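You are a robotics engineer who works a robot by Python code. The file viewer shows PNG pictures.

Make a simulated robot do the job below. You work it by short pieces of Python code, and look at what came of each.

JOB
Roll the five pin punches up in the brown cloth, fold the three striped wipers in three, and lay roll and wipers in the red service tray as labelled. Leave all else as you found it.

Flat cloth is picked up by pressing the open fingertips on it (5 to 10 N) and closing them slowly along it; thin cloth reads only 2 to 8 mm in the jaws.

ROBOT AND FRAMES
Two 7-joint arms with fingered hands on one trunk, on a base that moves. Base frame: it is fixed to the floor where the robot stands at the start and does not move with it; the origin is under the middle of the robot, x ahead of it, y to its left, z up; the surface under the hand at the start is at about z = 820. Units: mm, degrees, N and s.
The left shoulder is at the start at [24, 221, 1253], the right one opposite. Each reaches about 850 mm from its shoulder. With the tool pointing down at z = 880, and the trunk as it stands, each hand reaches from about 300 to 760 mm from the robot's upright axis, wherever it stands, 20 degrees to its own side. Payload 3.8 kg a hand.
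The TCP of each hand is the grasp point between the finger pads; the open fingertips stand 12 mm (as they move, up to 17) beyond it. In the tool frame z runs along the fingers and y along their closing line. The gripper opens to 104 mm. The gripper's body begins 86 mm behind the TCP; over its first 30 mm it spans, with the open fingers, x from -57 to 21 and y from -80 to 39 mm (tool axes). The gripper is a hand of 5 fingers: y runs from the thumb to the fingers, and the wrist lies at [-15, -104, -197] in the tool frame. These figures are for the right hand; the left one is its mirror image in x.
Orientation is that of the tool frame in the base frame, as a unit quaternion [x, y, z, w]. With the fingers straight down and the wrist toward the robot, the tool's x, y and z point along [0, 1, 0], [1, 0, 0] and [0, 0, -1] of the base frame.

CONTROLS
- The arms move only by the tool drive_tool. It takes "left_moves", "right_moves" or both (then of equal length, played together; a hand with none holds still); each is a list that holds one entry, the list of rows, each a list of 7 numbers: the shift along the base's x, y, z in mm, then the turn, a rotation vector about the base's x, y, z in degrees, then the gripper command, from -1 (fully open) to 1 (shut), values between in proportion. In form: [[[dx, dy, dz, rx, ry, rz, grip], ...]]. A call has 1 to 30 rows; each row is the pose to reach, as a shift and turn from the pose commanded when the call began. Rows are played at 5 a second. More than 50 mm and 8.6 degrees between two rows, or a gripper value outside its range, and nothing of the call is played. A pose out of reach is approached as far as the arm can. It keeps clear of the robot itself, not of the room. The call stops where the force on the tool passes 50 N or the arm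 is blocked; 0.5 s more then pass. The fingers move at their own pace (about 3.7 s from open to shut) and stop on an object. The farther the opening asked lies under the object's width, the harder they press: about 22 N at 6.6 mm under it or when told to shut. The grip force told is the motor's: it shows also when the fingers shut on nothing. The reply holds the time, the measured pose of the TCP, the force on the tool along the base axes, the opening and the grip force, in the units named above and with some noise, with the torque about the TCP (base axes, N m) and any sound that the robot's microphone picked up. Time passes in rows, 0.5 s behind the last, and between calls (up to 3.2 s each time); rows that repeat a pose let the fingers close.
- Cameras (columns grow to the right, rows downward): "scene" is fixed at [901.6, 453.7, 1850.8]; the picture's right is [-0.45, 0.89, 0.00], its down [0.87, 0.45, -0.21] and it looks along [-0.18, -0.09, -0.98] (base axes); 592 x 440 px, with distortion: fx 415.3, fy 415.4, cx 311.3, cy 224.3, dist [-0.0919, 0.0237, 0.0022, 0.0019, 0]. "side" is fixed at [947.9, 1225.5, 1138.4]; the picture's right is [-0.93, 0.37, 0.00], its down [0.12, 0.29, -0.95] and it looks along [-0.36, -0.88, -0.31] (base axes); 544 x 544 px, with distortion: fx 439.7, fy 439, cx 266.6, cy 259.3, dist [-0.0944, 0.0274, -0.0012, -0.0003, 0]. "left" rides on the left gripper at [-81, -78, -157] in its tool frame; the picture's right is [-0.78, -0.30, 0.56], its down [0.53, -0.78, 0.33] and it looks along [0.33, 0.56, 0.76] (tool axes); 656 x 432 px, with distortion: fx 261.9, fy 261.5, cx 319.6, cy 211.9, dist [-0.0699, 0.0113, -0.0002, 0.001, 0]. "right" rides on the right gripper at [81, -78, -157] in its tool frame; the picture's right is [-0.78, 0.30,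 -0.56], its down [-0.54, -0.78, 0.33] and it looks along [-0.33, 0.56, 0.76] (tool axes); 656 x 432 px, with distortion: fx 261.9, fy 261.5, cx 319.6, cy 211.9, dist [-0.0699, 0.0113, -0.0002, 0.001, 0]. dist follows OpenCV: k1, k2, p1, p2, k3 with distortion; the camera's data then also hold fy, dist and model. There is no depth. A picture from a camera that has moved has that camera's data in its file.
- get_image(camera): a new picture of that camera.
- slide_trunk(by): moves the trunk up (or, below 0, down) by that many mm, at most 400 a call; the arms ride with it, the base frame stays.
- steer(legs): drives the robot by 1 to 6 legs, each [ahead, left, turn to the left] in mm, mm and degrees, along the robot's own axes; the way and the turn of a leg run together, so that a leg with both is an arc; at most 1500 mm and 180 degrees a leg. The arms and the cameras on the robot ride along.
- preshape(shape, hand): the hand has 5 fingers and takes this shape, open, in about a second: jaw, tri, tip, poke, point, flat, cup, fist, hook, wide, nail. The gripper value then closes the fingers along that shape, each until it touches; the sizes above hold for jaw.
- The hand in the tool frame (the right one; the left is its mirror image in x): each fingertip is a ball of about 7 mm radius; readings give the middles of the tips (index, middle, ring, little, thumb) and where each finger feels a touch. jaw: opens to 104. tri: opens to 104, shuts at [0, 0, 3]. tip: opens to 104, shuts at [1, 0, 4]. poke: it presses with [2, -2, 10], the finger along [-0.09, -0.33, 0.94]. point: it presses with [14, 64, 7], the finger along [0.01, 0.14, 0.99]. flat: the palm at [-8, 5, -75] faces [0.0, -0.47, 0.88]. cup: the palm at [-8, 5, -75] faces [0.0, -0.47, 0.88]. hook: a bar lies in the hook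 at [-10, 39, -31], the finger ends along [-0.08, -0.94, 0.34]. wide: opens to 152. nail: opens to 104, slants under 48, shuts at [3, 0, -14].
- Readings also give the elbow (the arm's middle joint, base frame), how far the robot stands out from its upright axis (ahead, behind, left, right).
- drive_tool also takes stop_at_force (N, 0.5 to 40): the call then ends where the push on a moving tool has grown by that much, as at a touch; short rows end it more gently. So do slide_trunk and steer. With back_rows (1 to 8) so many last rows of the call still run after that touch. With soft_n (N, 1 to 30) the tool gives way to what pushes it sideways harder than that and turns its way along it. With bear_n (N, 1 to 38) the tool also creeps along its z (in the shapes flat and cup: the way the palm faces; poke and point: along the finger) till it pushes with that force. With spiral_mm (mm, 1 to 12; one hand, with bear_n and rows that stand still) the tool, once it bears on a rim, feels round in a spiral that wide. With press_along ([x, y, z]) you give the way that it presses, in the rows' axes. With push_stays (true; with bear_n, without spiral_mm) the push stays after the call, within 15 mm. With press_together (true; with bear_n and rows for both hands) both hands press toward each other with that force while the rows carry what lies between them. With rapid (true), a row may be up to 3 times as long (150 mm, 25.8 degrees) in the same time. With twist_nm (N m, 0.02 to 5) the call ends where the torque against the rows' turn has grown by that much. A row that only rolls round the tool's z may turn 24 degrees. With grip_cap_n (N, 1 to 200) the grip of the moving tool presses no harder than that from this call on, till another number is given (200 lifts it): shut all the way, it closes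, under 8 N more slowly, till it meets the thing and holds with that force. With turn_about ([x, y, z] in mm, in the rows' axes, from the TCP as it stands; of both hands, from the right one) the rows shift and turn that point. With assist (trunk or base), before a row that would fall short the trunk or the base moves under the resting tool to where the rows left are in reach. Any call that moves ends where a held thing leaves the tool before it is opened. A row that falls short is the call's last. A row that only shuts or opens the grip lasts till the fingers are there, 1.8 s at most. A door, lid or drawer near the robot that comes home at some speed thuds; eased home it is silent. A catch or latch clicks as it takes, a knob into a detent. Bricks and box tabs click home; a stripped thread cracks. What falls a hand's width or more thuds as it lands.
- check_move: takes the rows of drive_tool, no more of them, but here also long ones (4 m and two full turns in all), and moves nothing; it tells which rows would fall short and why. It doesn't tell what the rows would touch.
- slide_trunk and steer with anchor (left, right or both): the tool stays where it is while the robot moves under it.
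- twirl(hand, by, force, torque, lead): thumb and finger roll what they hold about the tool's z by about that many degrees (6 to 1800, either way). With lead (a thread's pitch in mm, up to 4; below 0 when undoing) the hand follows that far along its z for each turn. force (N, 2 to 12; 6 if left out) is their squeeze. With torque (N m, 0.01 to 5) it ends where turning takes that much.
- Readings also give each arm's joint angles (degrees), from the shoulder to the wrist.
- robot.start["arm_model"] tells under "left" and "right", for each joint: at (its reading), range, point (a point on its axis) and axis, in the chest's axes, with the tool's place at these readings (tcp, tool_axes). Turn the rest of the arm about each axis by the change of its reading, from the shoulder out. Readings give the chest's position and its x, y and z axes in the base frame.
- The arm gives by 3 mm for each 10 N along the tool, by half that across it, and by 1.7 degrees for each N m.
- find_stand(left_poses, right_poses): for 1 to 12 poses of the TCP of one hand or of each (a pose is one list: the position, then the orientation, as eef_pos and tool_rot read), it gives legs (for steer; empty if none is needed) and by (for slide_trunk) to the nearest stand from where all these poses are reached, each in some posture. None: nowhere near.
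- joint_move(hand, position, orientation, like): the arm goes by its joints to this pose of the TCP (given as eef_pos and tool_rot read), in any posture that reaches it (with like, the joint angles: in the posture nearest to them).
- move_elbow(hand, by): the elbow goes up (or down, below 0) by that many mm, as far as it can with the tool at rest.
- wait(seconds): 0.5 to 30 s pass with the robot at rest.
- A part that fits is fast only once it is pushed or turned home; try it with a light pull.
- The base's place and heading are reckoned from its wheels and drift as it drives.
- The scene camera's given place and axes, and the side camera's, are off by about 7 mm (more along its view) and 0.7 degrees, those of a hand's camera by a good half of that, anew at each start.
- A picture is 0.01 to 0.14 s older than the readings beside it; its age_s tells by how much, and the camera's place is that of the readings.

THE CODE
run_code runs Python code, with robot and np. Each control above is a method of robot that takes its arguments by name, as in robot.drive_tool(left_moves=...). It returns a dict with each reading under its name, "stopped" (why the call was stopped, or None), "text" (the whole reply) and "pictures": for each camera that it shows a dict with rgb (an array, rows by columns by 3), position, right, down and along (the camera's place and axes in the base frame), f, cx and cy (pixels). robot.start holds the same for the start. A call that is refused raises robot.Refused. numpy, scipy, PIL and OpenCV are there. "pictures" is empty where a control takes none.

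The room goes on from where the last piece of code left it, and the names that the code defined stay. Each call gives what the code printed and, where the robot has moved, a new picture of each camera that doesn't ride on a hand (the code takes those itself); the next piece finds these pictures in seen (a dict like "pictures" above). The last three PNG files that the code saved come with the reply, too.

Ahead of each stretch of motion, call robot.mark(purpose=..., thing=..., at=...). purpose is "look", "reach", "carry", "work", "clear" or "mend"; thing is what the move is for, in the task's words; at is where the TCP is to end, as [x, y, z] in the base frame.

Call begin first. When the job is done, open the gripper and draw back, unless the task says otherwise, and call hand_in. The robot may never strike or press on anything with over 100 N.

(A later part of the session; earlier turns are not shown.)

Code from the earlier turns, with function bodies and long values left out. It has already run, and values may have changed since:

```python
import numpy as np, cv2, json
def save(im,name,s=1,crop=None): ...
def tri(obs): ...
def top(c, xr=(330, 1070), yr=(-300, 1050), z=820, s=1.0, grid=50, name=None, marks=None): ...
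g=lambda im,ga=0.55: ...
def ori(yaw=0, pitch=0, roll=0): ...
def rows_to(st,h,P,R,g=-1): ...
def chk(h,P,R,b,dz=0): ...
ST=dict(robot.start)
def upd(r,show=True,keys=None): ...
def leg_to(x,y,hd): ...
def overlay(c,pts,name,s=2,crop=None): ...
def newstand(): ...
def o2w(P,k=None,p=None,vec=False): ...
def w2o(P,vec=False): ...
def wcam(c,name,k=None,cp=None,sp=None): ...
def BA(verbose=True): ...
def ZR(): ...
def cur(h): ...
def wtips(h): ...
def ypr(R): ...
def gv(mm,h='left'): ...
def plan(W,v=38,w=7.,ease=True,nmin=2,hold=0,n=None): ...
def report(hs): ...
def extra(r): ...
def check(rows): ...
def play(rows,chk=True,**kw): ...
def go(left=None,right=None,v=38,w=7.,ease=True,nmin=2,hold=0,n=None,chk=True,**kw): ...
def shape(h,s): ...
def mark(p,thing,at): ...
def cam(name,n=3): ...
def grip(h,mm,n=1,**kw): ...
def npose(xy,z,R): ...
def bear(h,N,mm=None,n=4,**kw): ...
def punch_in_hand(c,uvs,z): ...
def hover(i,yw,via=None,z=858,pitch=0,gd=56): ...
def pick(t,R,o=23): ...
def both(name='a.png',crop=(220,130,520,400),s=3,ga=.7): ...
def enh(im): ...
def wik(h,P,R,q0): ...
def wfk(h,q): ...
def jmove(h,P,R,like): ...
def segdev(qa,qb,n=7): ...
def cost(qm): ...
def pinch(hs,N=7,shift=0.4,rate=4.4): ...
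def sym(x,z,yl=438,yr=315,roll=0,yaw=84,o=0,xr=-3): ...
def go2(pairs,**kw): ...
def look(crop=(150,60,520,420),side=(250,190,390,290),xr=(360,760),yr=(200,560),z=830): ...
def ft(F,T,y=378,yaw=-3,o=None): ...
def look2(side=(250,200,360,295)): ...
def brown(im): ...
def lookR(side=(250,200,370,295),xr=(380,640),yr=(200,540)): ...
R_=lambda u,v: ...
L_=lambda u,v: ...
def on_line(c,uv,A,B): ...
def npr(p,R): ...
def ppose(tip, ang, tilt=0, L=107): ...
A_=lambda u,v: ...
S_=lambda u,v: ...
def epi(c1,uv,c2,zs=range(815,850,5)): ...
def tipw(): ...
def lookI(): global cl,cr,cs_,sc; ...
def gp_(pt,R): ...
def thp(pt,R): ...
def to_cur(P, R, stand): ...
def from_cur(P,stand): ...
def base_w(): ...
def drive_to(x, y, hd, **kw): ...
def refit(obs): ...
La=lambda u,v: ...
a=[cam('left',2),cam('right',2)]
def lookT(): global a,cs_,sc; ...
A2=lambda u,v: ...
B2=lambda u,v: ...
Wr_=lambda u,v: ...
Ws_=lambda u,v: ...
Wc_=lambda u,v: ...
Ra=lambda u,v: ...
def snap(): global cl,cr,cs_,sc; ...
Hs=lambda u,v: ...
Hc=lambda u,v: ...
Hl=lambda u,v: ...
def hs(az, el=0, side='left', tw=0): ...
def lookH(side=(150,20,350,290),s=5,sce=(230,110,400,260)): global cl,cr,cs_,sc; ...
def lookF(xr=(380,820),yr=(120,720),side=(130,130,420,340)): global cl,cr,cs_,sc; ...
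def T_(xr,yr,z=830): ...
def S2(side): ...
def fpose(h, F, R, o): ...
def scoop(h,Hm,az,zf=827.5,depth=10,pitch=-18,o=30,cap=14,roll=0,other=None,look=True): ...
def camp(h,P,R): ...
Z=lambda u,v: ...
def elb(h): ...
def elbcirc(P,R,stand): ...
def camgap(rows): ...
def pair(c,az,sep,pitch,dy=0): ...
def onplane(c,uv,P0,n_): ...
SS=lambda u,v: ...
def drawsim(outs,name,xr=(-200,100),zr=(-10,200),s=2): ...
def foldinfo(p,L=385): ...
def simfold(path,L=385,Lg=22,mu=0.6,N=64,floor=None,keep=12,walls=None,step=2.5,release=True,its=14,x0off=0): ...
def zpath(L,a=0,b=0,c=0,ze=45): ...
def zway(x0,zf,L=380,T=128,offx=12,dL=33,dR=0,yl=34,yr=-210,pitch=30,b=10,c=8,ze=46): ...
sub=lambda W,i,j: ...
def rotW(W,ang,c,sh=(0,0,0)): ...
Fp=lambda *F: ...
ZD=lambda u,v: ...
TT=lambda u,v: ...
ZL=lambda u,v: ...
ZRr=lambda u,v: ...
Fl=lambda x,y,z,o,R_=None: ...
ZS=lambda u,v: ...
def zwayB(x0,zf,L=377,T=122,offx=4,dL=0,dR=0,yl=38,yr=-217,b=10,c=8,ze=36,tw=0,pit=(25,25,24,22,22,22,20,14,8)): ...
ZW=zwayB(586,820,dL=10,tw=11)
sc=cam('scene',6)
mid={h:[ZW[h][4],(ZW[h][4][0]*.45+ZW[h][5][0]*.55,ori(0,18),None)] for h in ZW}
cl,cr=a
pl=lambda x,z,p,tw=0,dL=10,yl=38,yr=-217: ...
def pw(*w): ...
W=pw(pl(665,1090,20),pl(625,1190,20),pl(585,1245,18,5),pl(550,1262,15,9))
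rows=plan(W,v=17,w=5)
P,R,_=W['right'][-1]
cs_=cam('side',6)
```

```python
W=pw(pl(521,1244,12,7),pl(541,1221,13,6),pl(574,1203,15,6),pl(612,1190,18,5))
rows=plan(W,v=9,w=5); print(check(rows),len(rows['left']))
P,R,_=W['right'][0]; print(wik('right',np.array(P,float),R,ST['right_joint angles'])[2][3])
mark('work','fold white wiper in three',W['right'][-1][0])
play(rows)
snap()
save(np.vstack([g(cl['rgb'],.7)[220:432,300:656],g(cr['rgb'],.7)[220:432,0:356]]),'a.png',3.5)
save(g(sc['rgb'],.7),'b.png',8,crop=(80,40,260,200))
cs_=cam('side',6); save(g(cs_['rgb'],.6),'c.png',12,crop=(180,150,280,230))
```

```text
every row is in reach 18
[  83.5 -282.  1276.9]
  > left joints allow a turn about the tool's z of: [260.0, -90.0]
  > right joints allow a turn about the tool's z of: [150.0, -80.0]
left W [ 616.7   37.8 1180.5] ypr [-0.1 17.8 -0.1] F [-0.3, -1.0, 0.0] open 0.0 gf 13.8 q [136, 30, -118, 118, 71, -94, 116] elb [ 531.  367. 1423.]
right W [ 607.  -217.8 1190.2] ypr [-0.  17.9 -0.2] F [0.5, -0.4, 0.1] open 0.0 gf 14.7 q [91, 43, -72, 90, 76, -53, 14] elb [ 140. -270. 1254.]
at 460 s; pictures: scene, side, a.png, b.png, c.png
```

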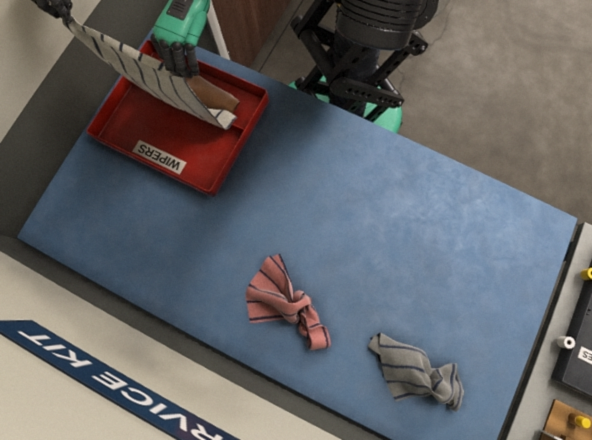

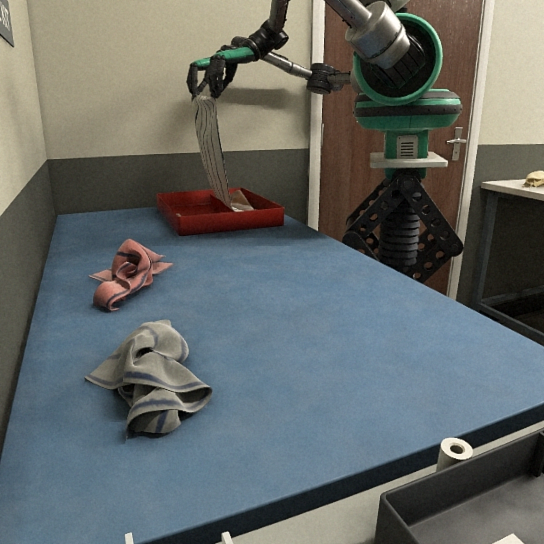

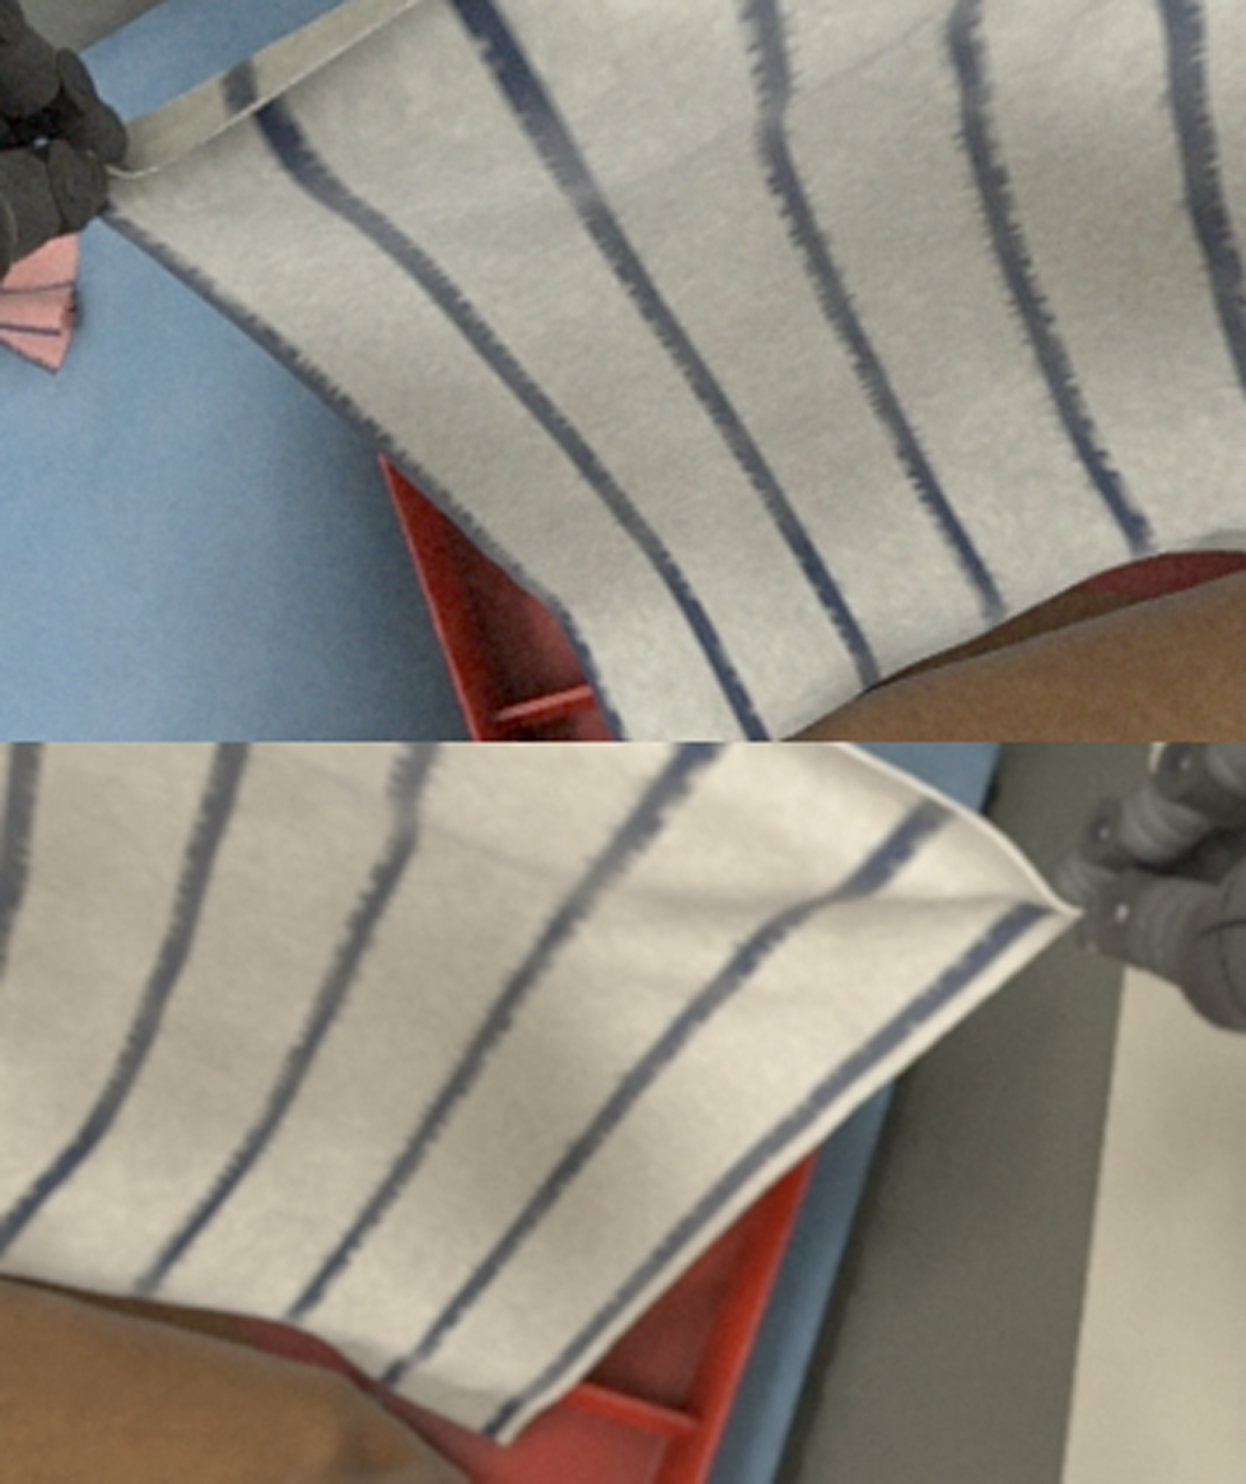

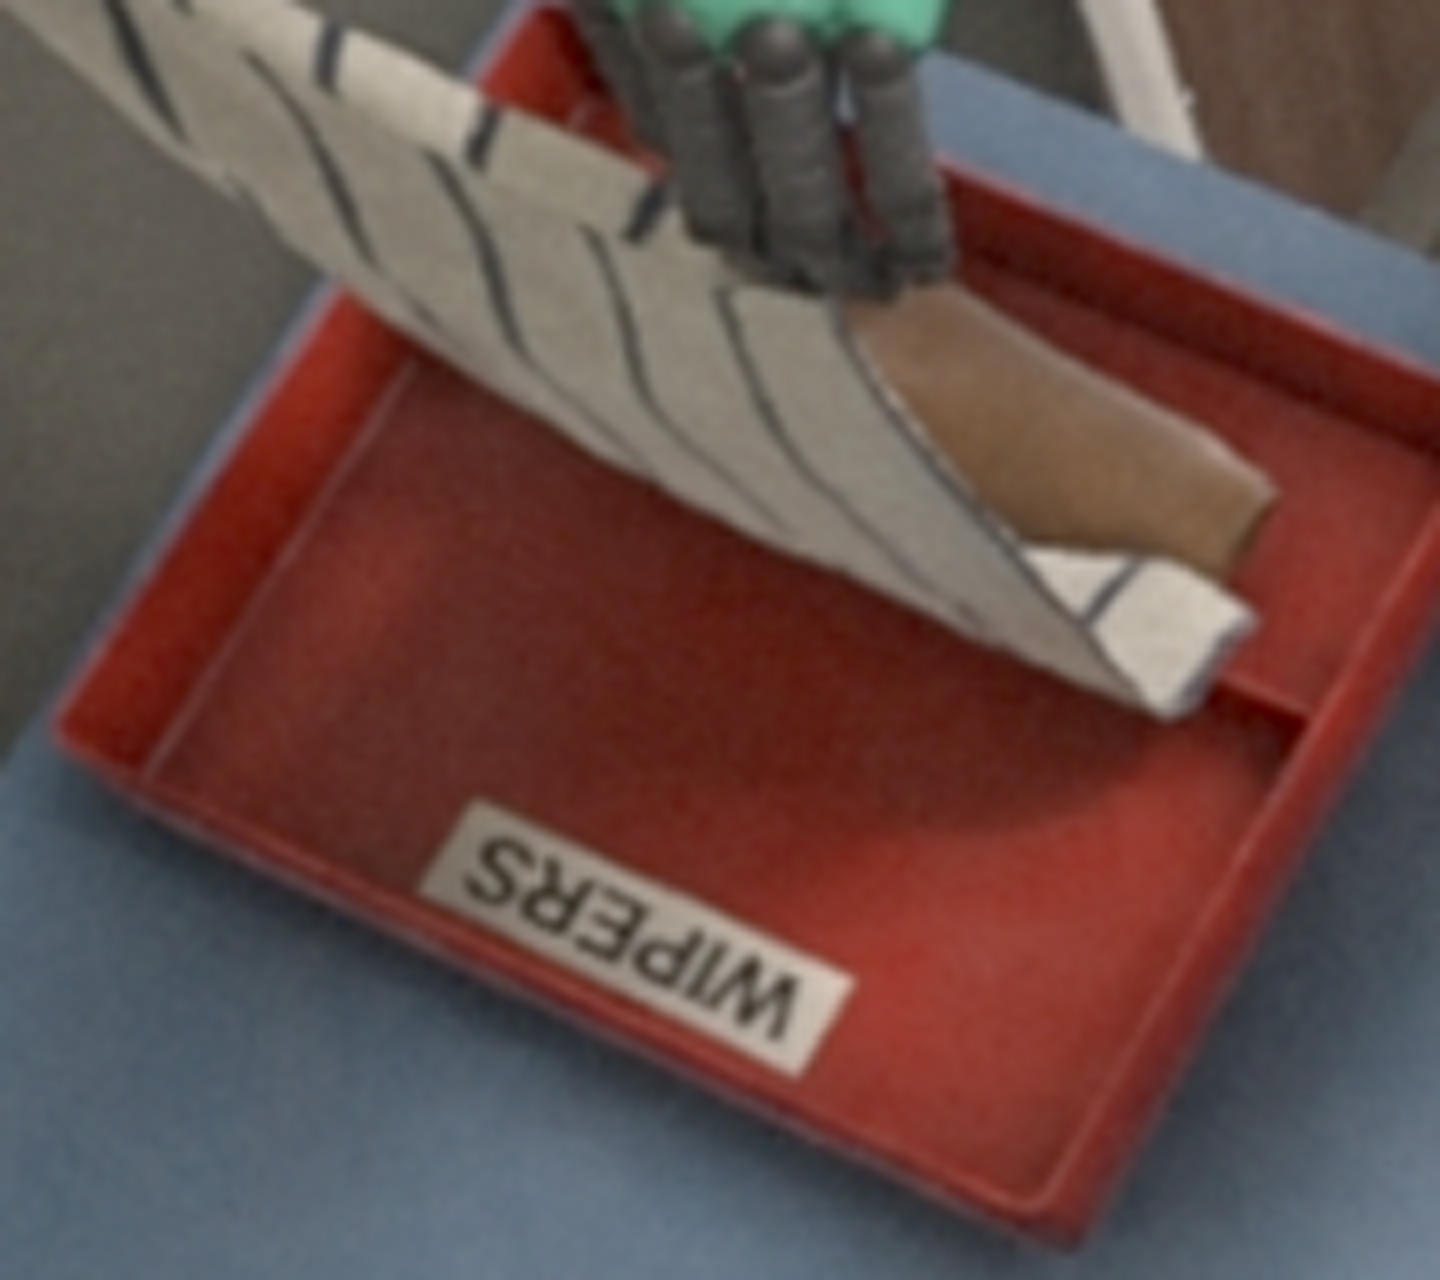

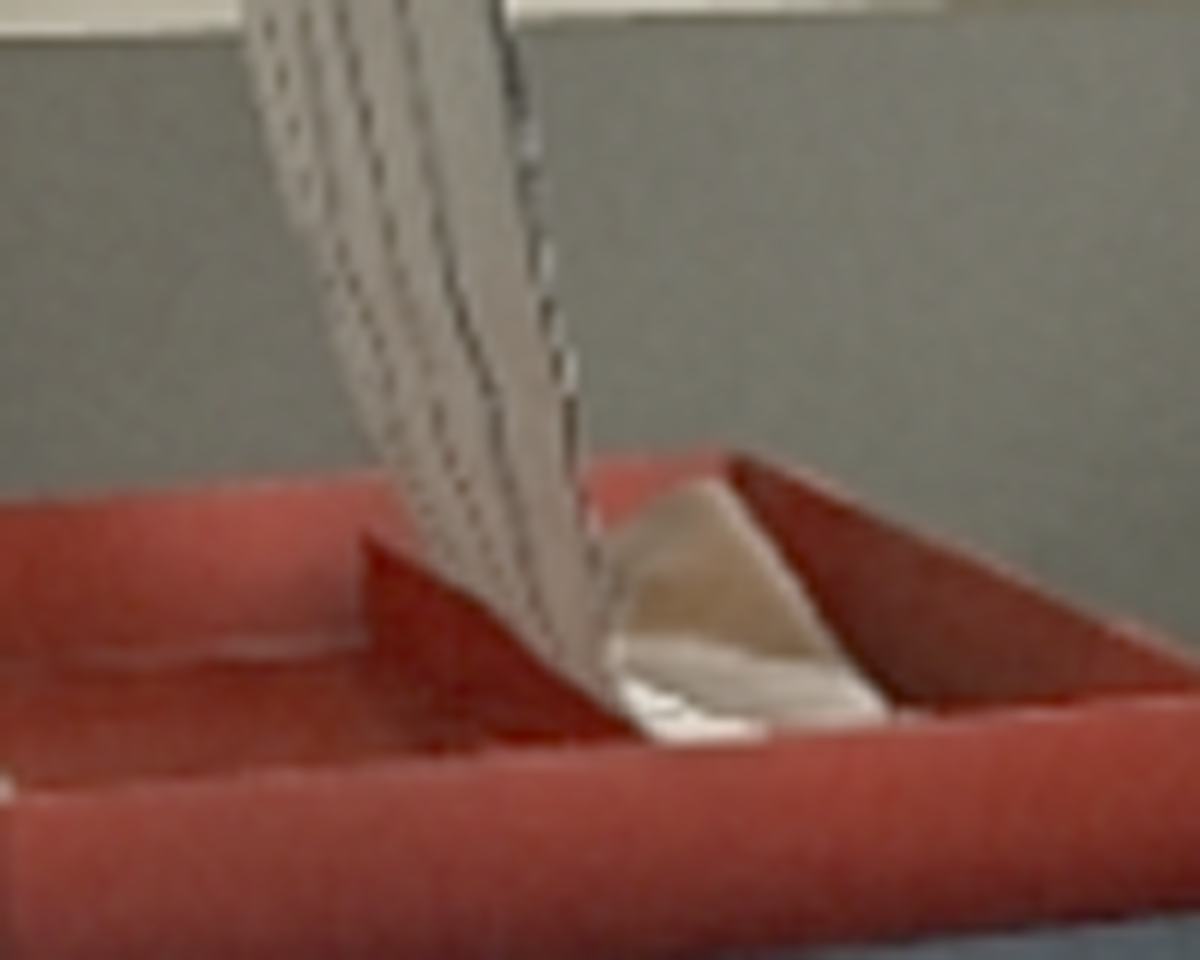

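```python
W=pw(pl(640,1187,19,3),pl(666,1174,20,1))
go(**W,v=7,w=5)
snap()
save(np.vstack([g(cl['rgb'],.7)[220:432,300:656],g(cr['rgb'],.7)[220:432,0:356]]),'a.png',3.5)
top(dict(sc,rgb=g(sc['rgb'],.65)),xr=(380,780),yr=(-330,150),z=822,s=2.5,grid=20,name='b.png')
cs_=cam('side',6); save(g(cs_['rgb'],.6),'c.png',12,crop=(160,150,260,230))
```

```text
> left joints allow a turn about the tool's z of: [250.0, -80.0]
  > right joints allow a turn about the tool's z of: [120.0, -60.0]
left W [ 667.1   38.2 1163.3] ypr [ 0.  19.9  0.1] F [0.3, -1.1, 0.7] open 0.0 gf 14.3 q [134, 32, -123, 114, 64, -89, 113] elb [ 539.  371. 1411.]
right W [ 664.8 -216.7 1174. ] ypr [ 0.1 20.  -0.1] F [0.5, -0.2, 0.2] open 0.0 gf 13.7 q [90, 33, -73, 78, 75, -48, 11] elb [ 187. -250. 1245.]
at 463 s; pictures: scene, side, a.png, b.png, c.png
```

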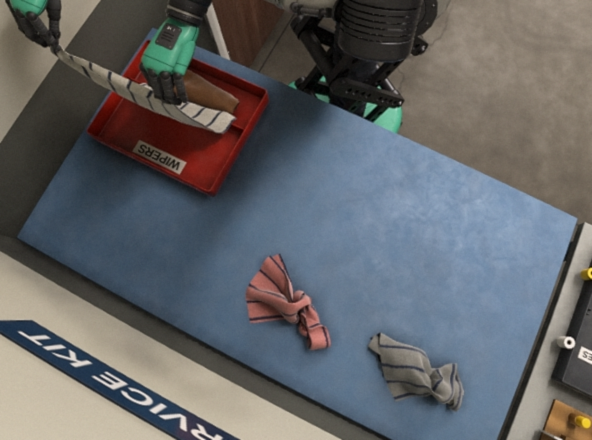

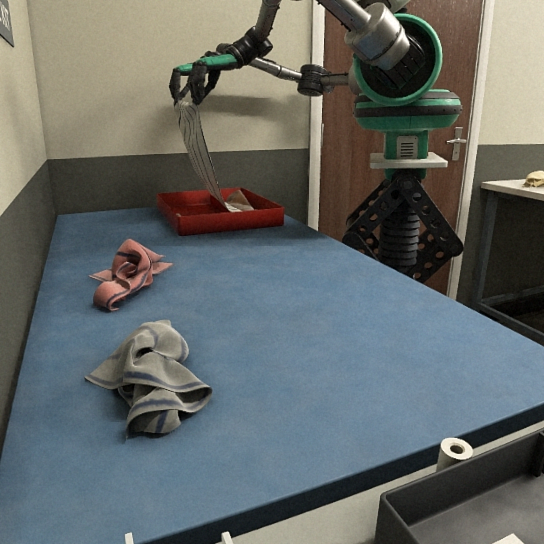

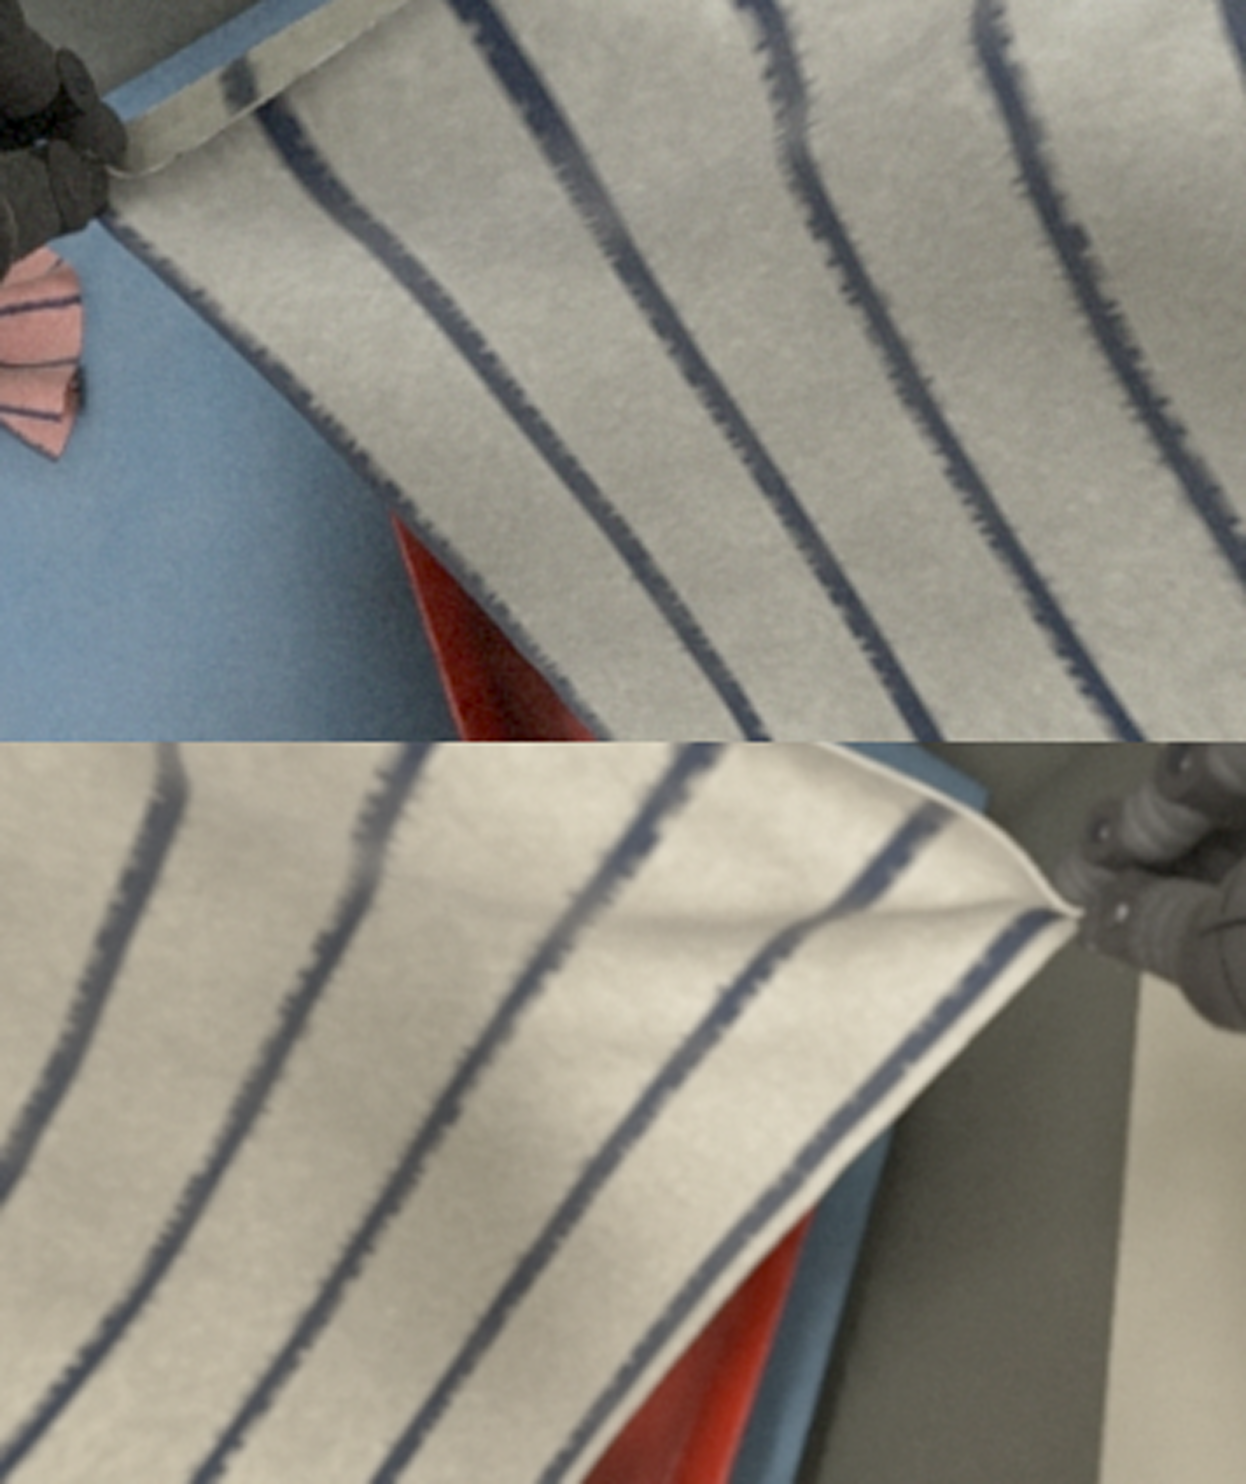

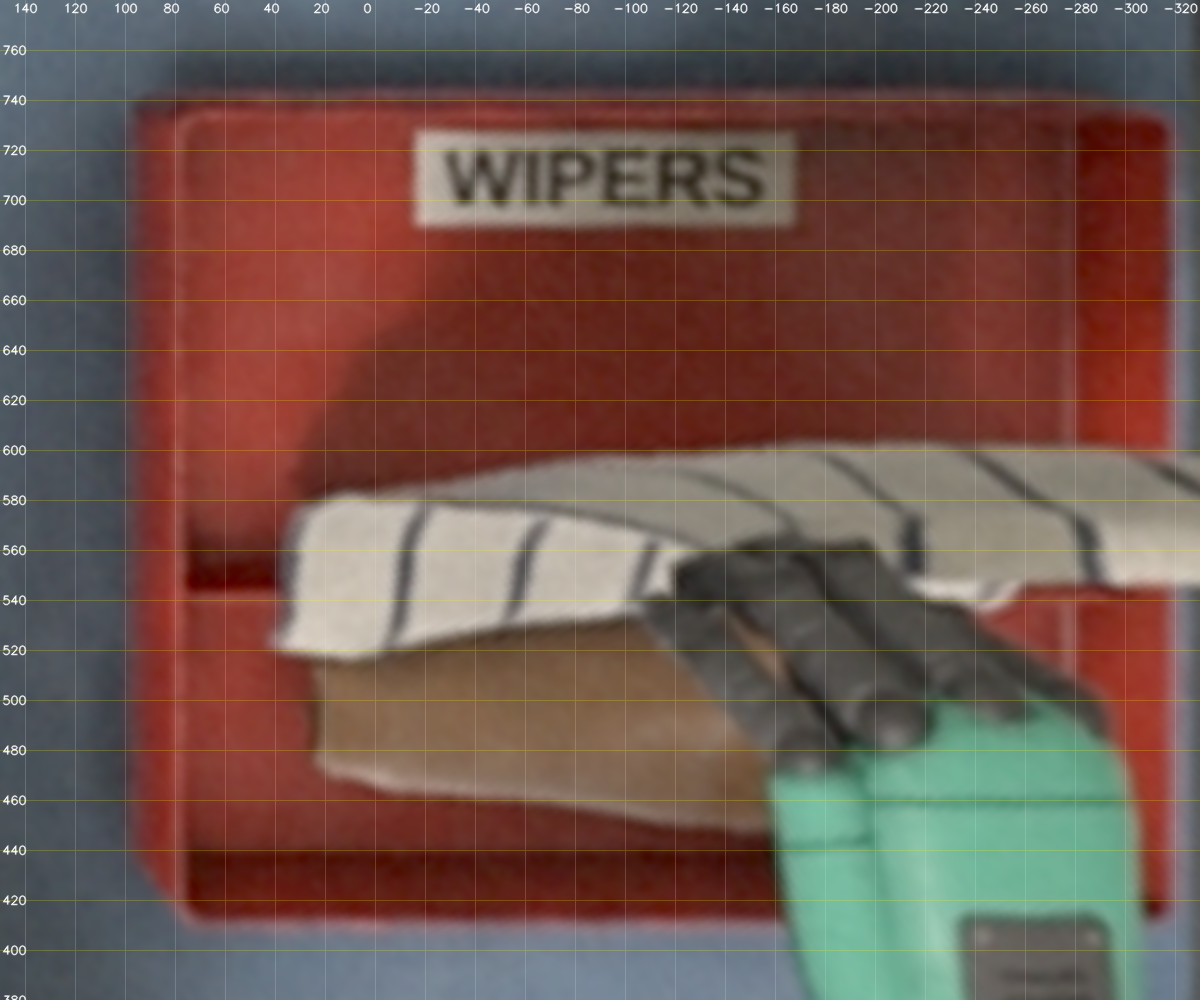

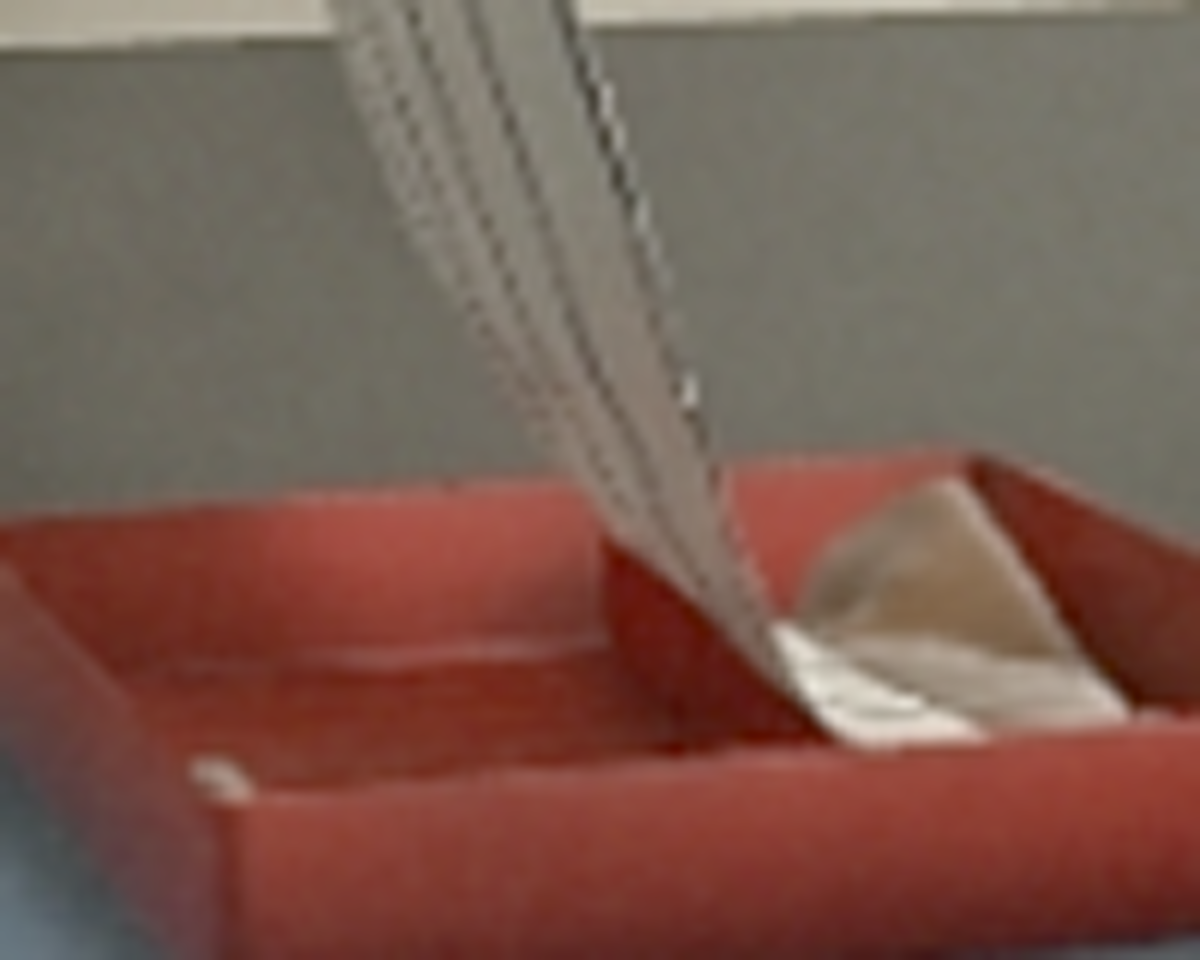

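```python
W=pw(pl(668,1178,20,0,-5),pl(698,1135,20,0,-5),pl(722,1085,20,0,-3))
go(**W,v=9,w=5)
def lookZ(z=822):
    global cl,cr,sc,cs_
    cl=cam('left',2); cr=cam('right',2); sc=cam('scene',3); cs_=cam('side',5)
    save(np.hstack([g(cl['rgb'],.7),g(cr['rgb'],.7)]),'a.png',1.45)
    top(dict(sc,rgb=g(sc['rgb'],.65)),xr=(500,780),yr=(-330,150),z=z,s=3,grid=20,name='b.png')
    save(g(cs_['rgb'],.6),'c.png',12,crop=(150,160,260,240))
lookZ()
```

```text
> left joints allow a turn about the tool's z of: [70.0, -80.0]
  > right joints allow a turn about the tool's z of: [90.0, -30.0]
left W [ 721.7   38.  1088.1] ypr [ 0.  19.9  0.1] F [-0.1, -0.8, 0.7] open 0.0 gf 13.5 q [123, 33, -126, 108, 53, -83, 114] elb [ 564.  363. 1363.]
right W [ 722.3 -216.9 1085. ] ypr [ 0.1 19.9 -0.1] F [0.6, -0.4, 0.2] open 0.0 gf 13.5 q [84, 21, -75, 60, 74, -38, 3] elb [ 235. -214. 1212.]
at 467 s; pictures: scene, side, a.png, b.png, c.png
```

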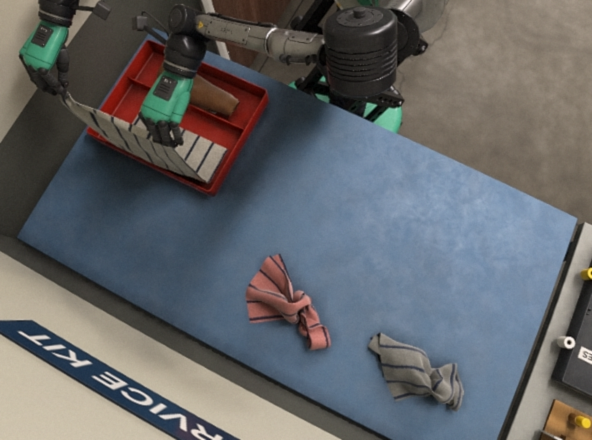

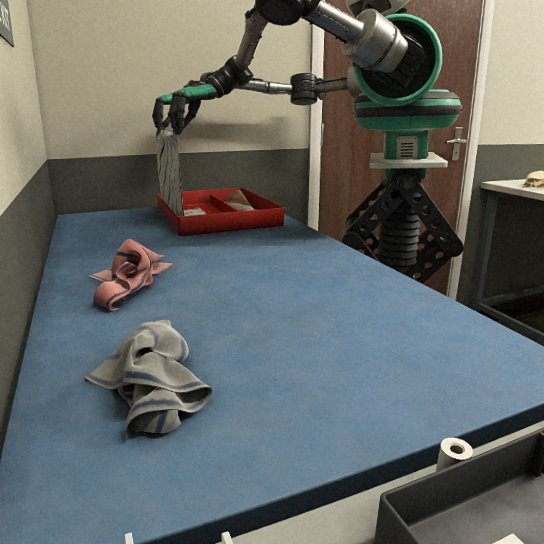

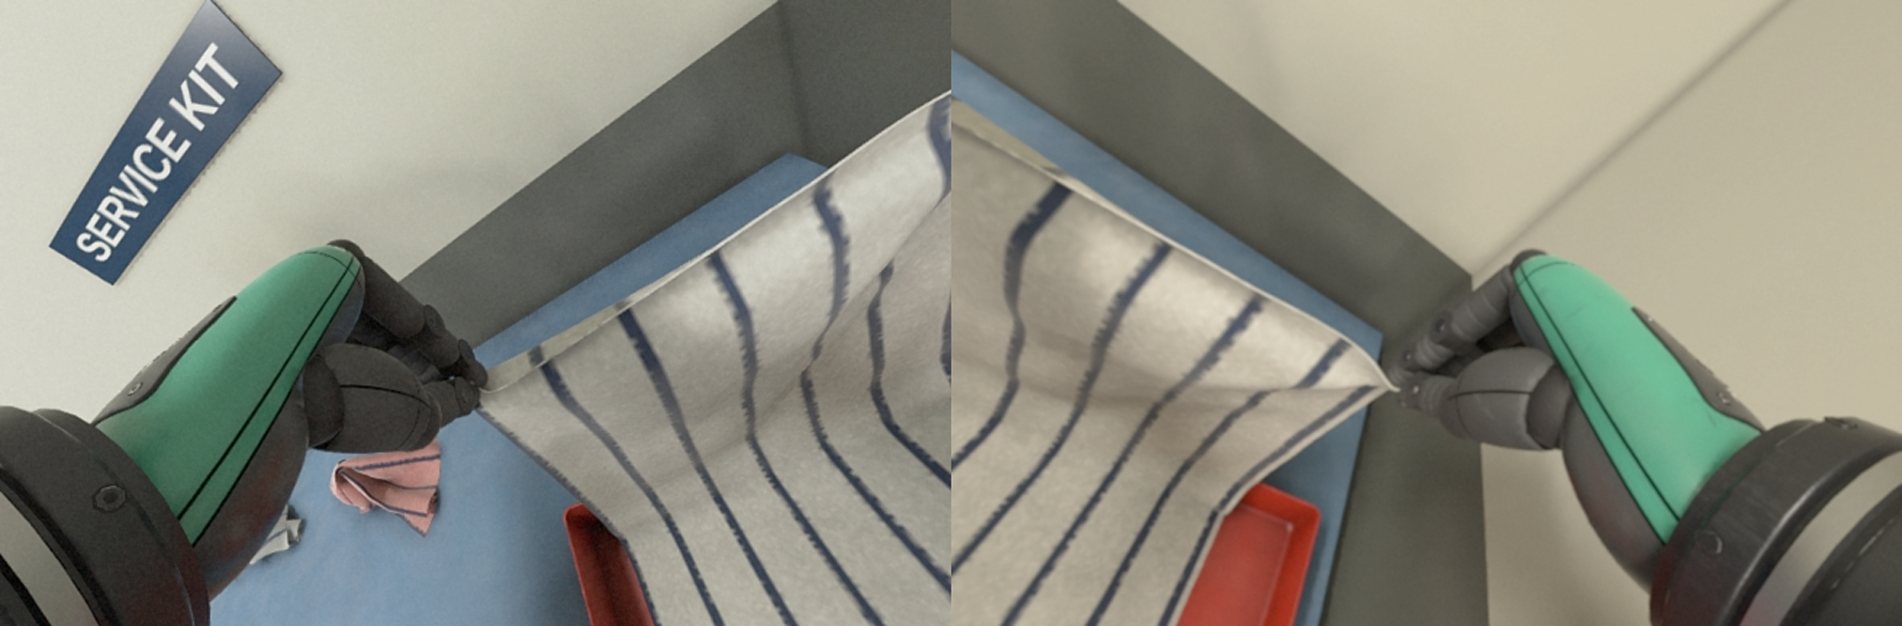

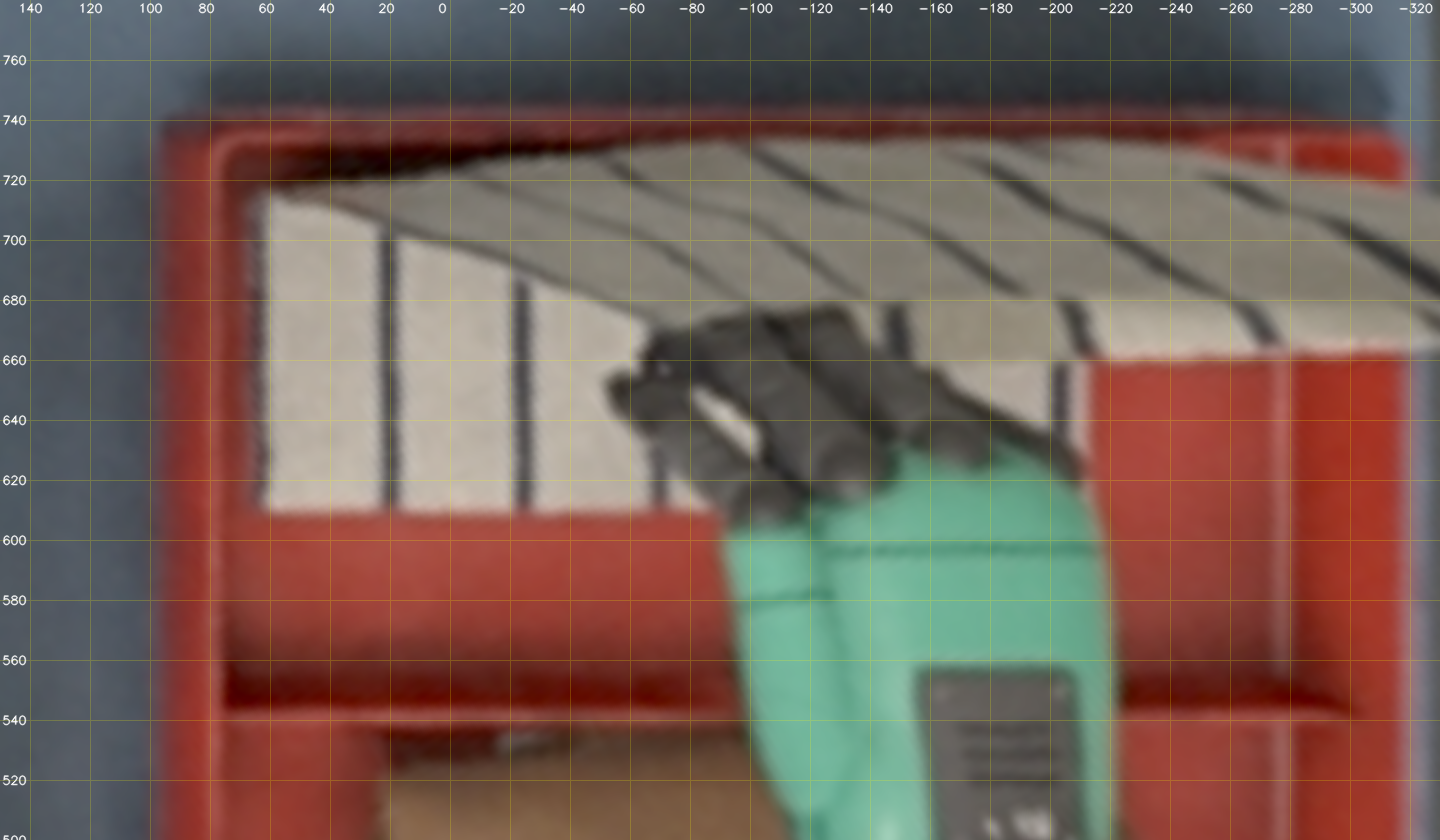

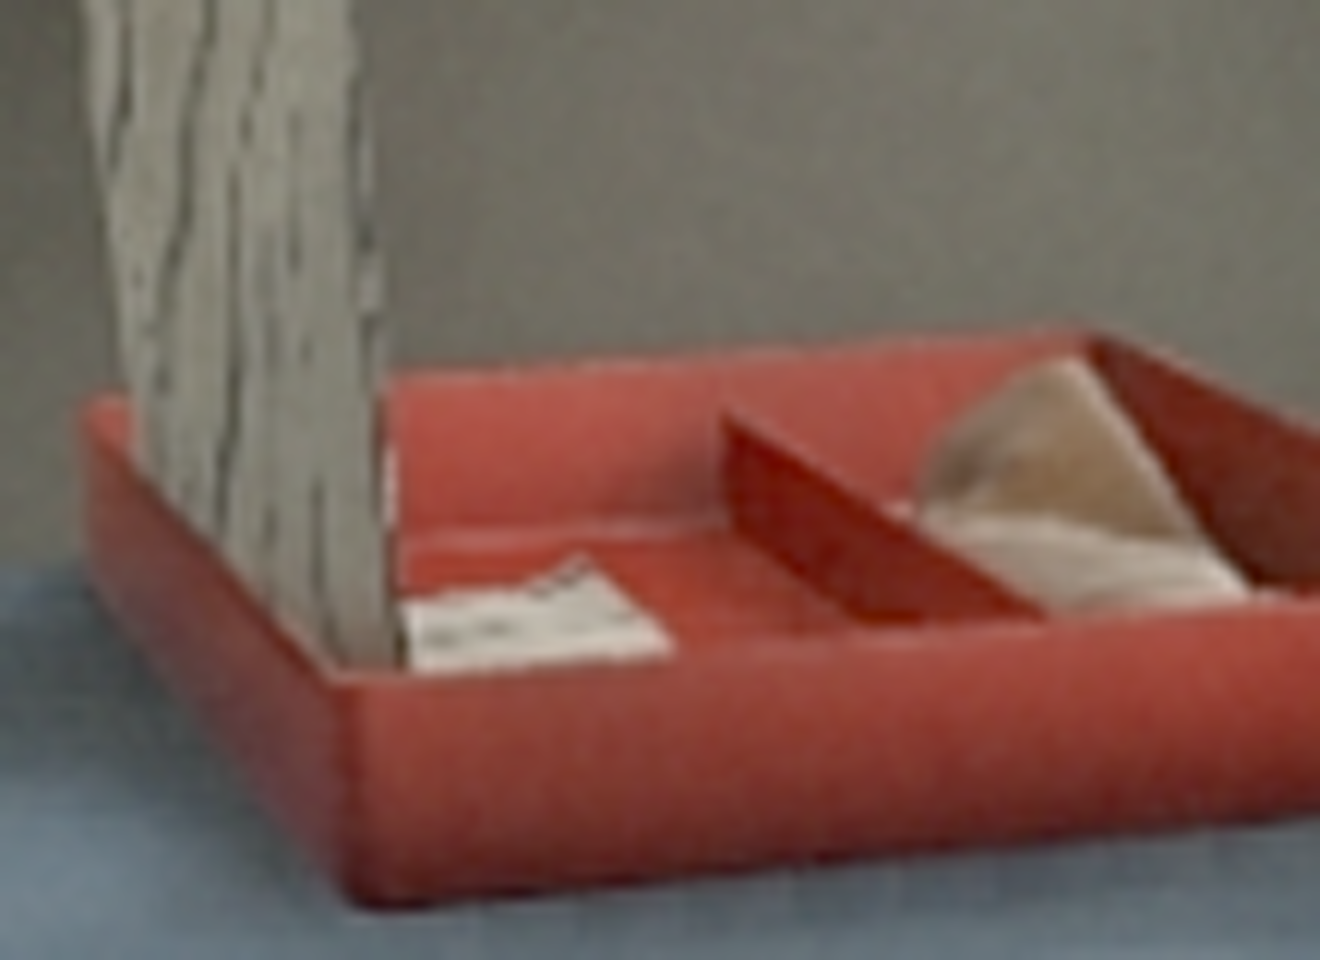

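```python
W=pw(pl(700,1052,20,0,3),pl(655,1012,18,0,3),pl(610,976,16,0,3),pl(609,954,14,0,3))
mark('work','fold white wiper in three',W['right'][-1][0])
go(**W,v=13,w=5)
lookZ(828)
```

```text
> left joints allow a turn about the tool's z of: [90.0, -60.0]
  > right joints allow a turn about the tool's z of: [150.0, 0.0]
left W [609.   38.4 950.8] ypr [ 0.3 14.5 -0.1] F [-0.1, -0.3, 0.5] open 0.0 gf 13.9 q [105, 25, -126, 115, 46, -91, 134] elb [ 576.  310. 1292.]
right W [ 608.1 -215.8  954.2] ypr [-0.1 14.1  0.4] F [0.4, -0.6, 0.2] open 0.0 gf 14.4 q [72, 41, -83, 85, 62, -32, 17] elb [ 142. -257. 1170.]
at 471 s; pictures: scene, side, a.png, b.png, c.png
```

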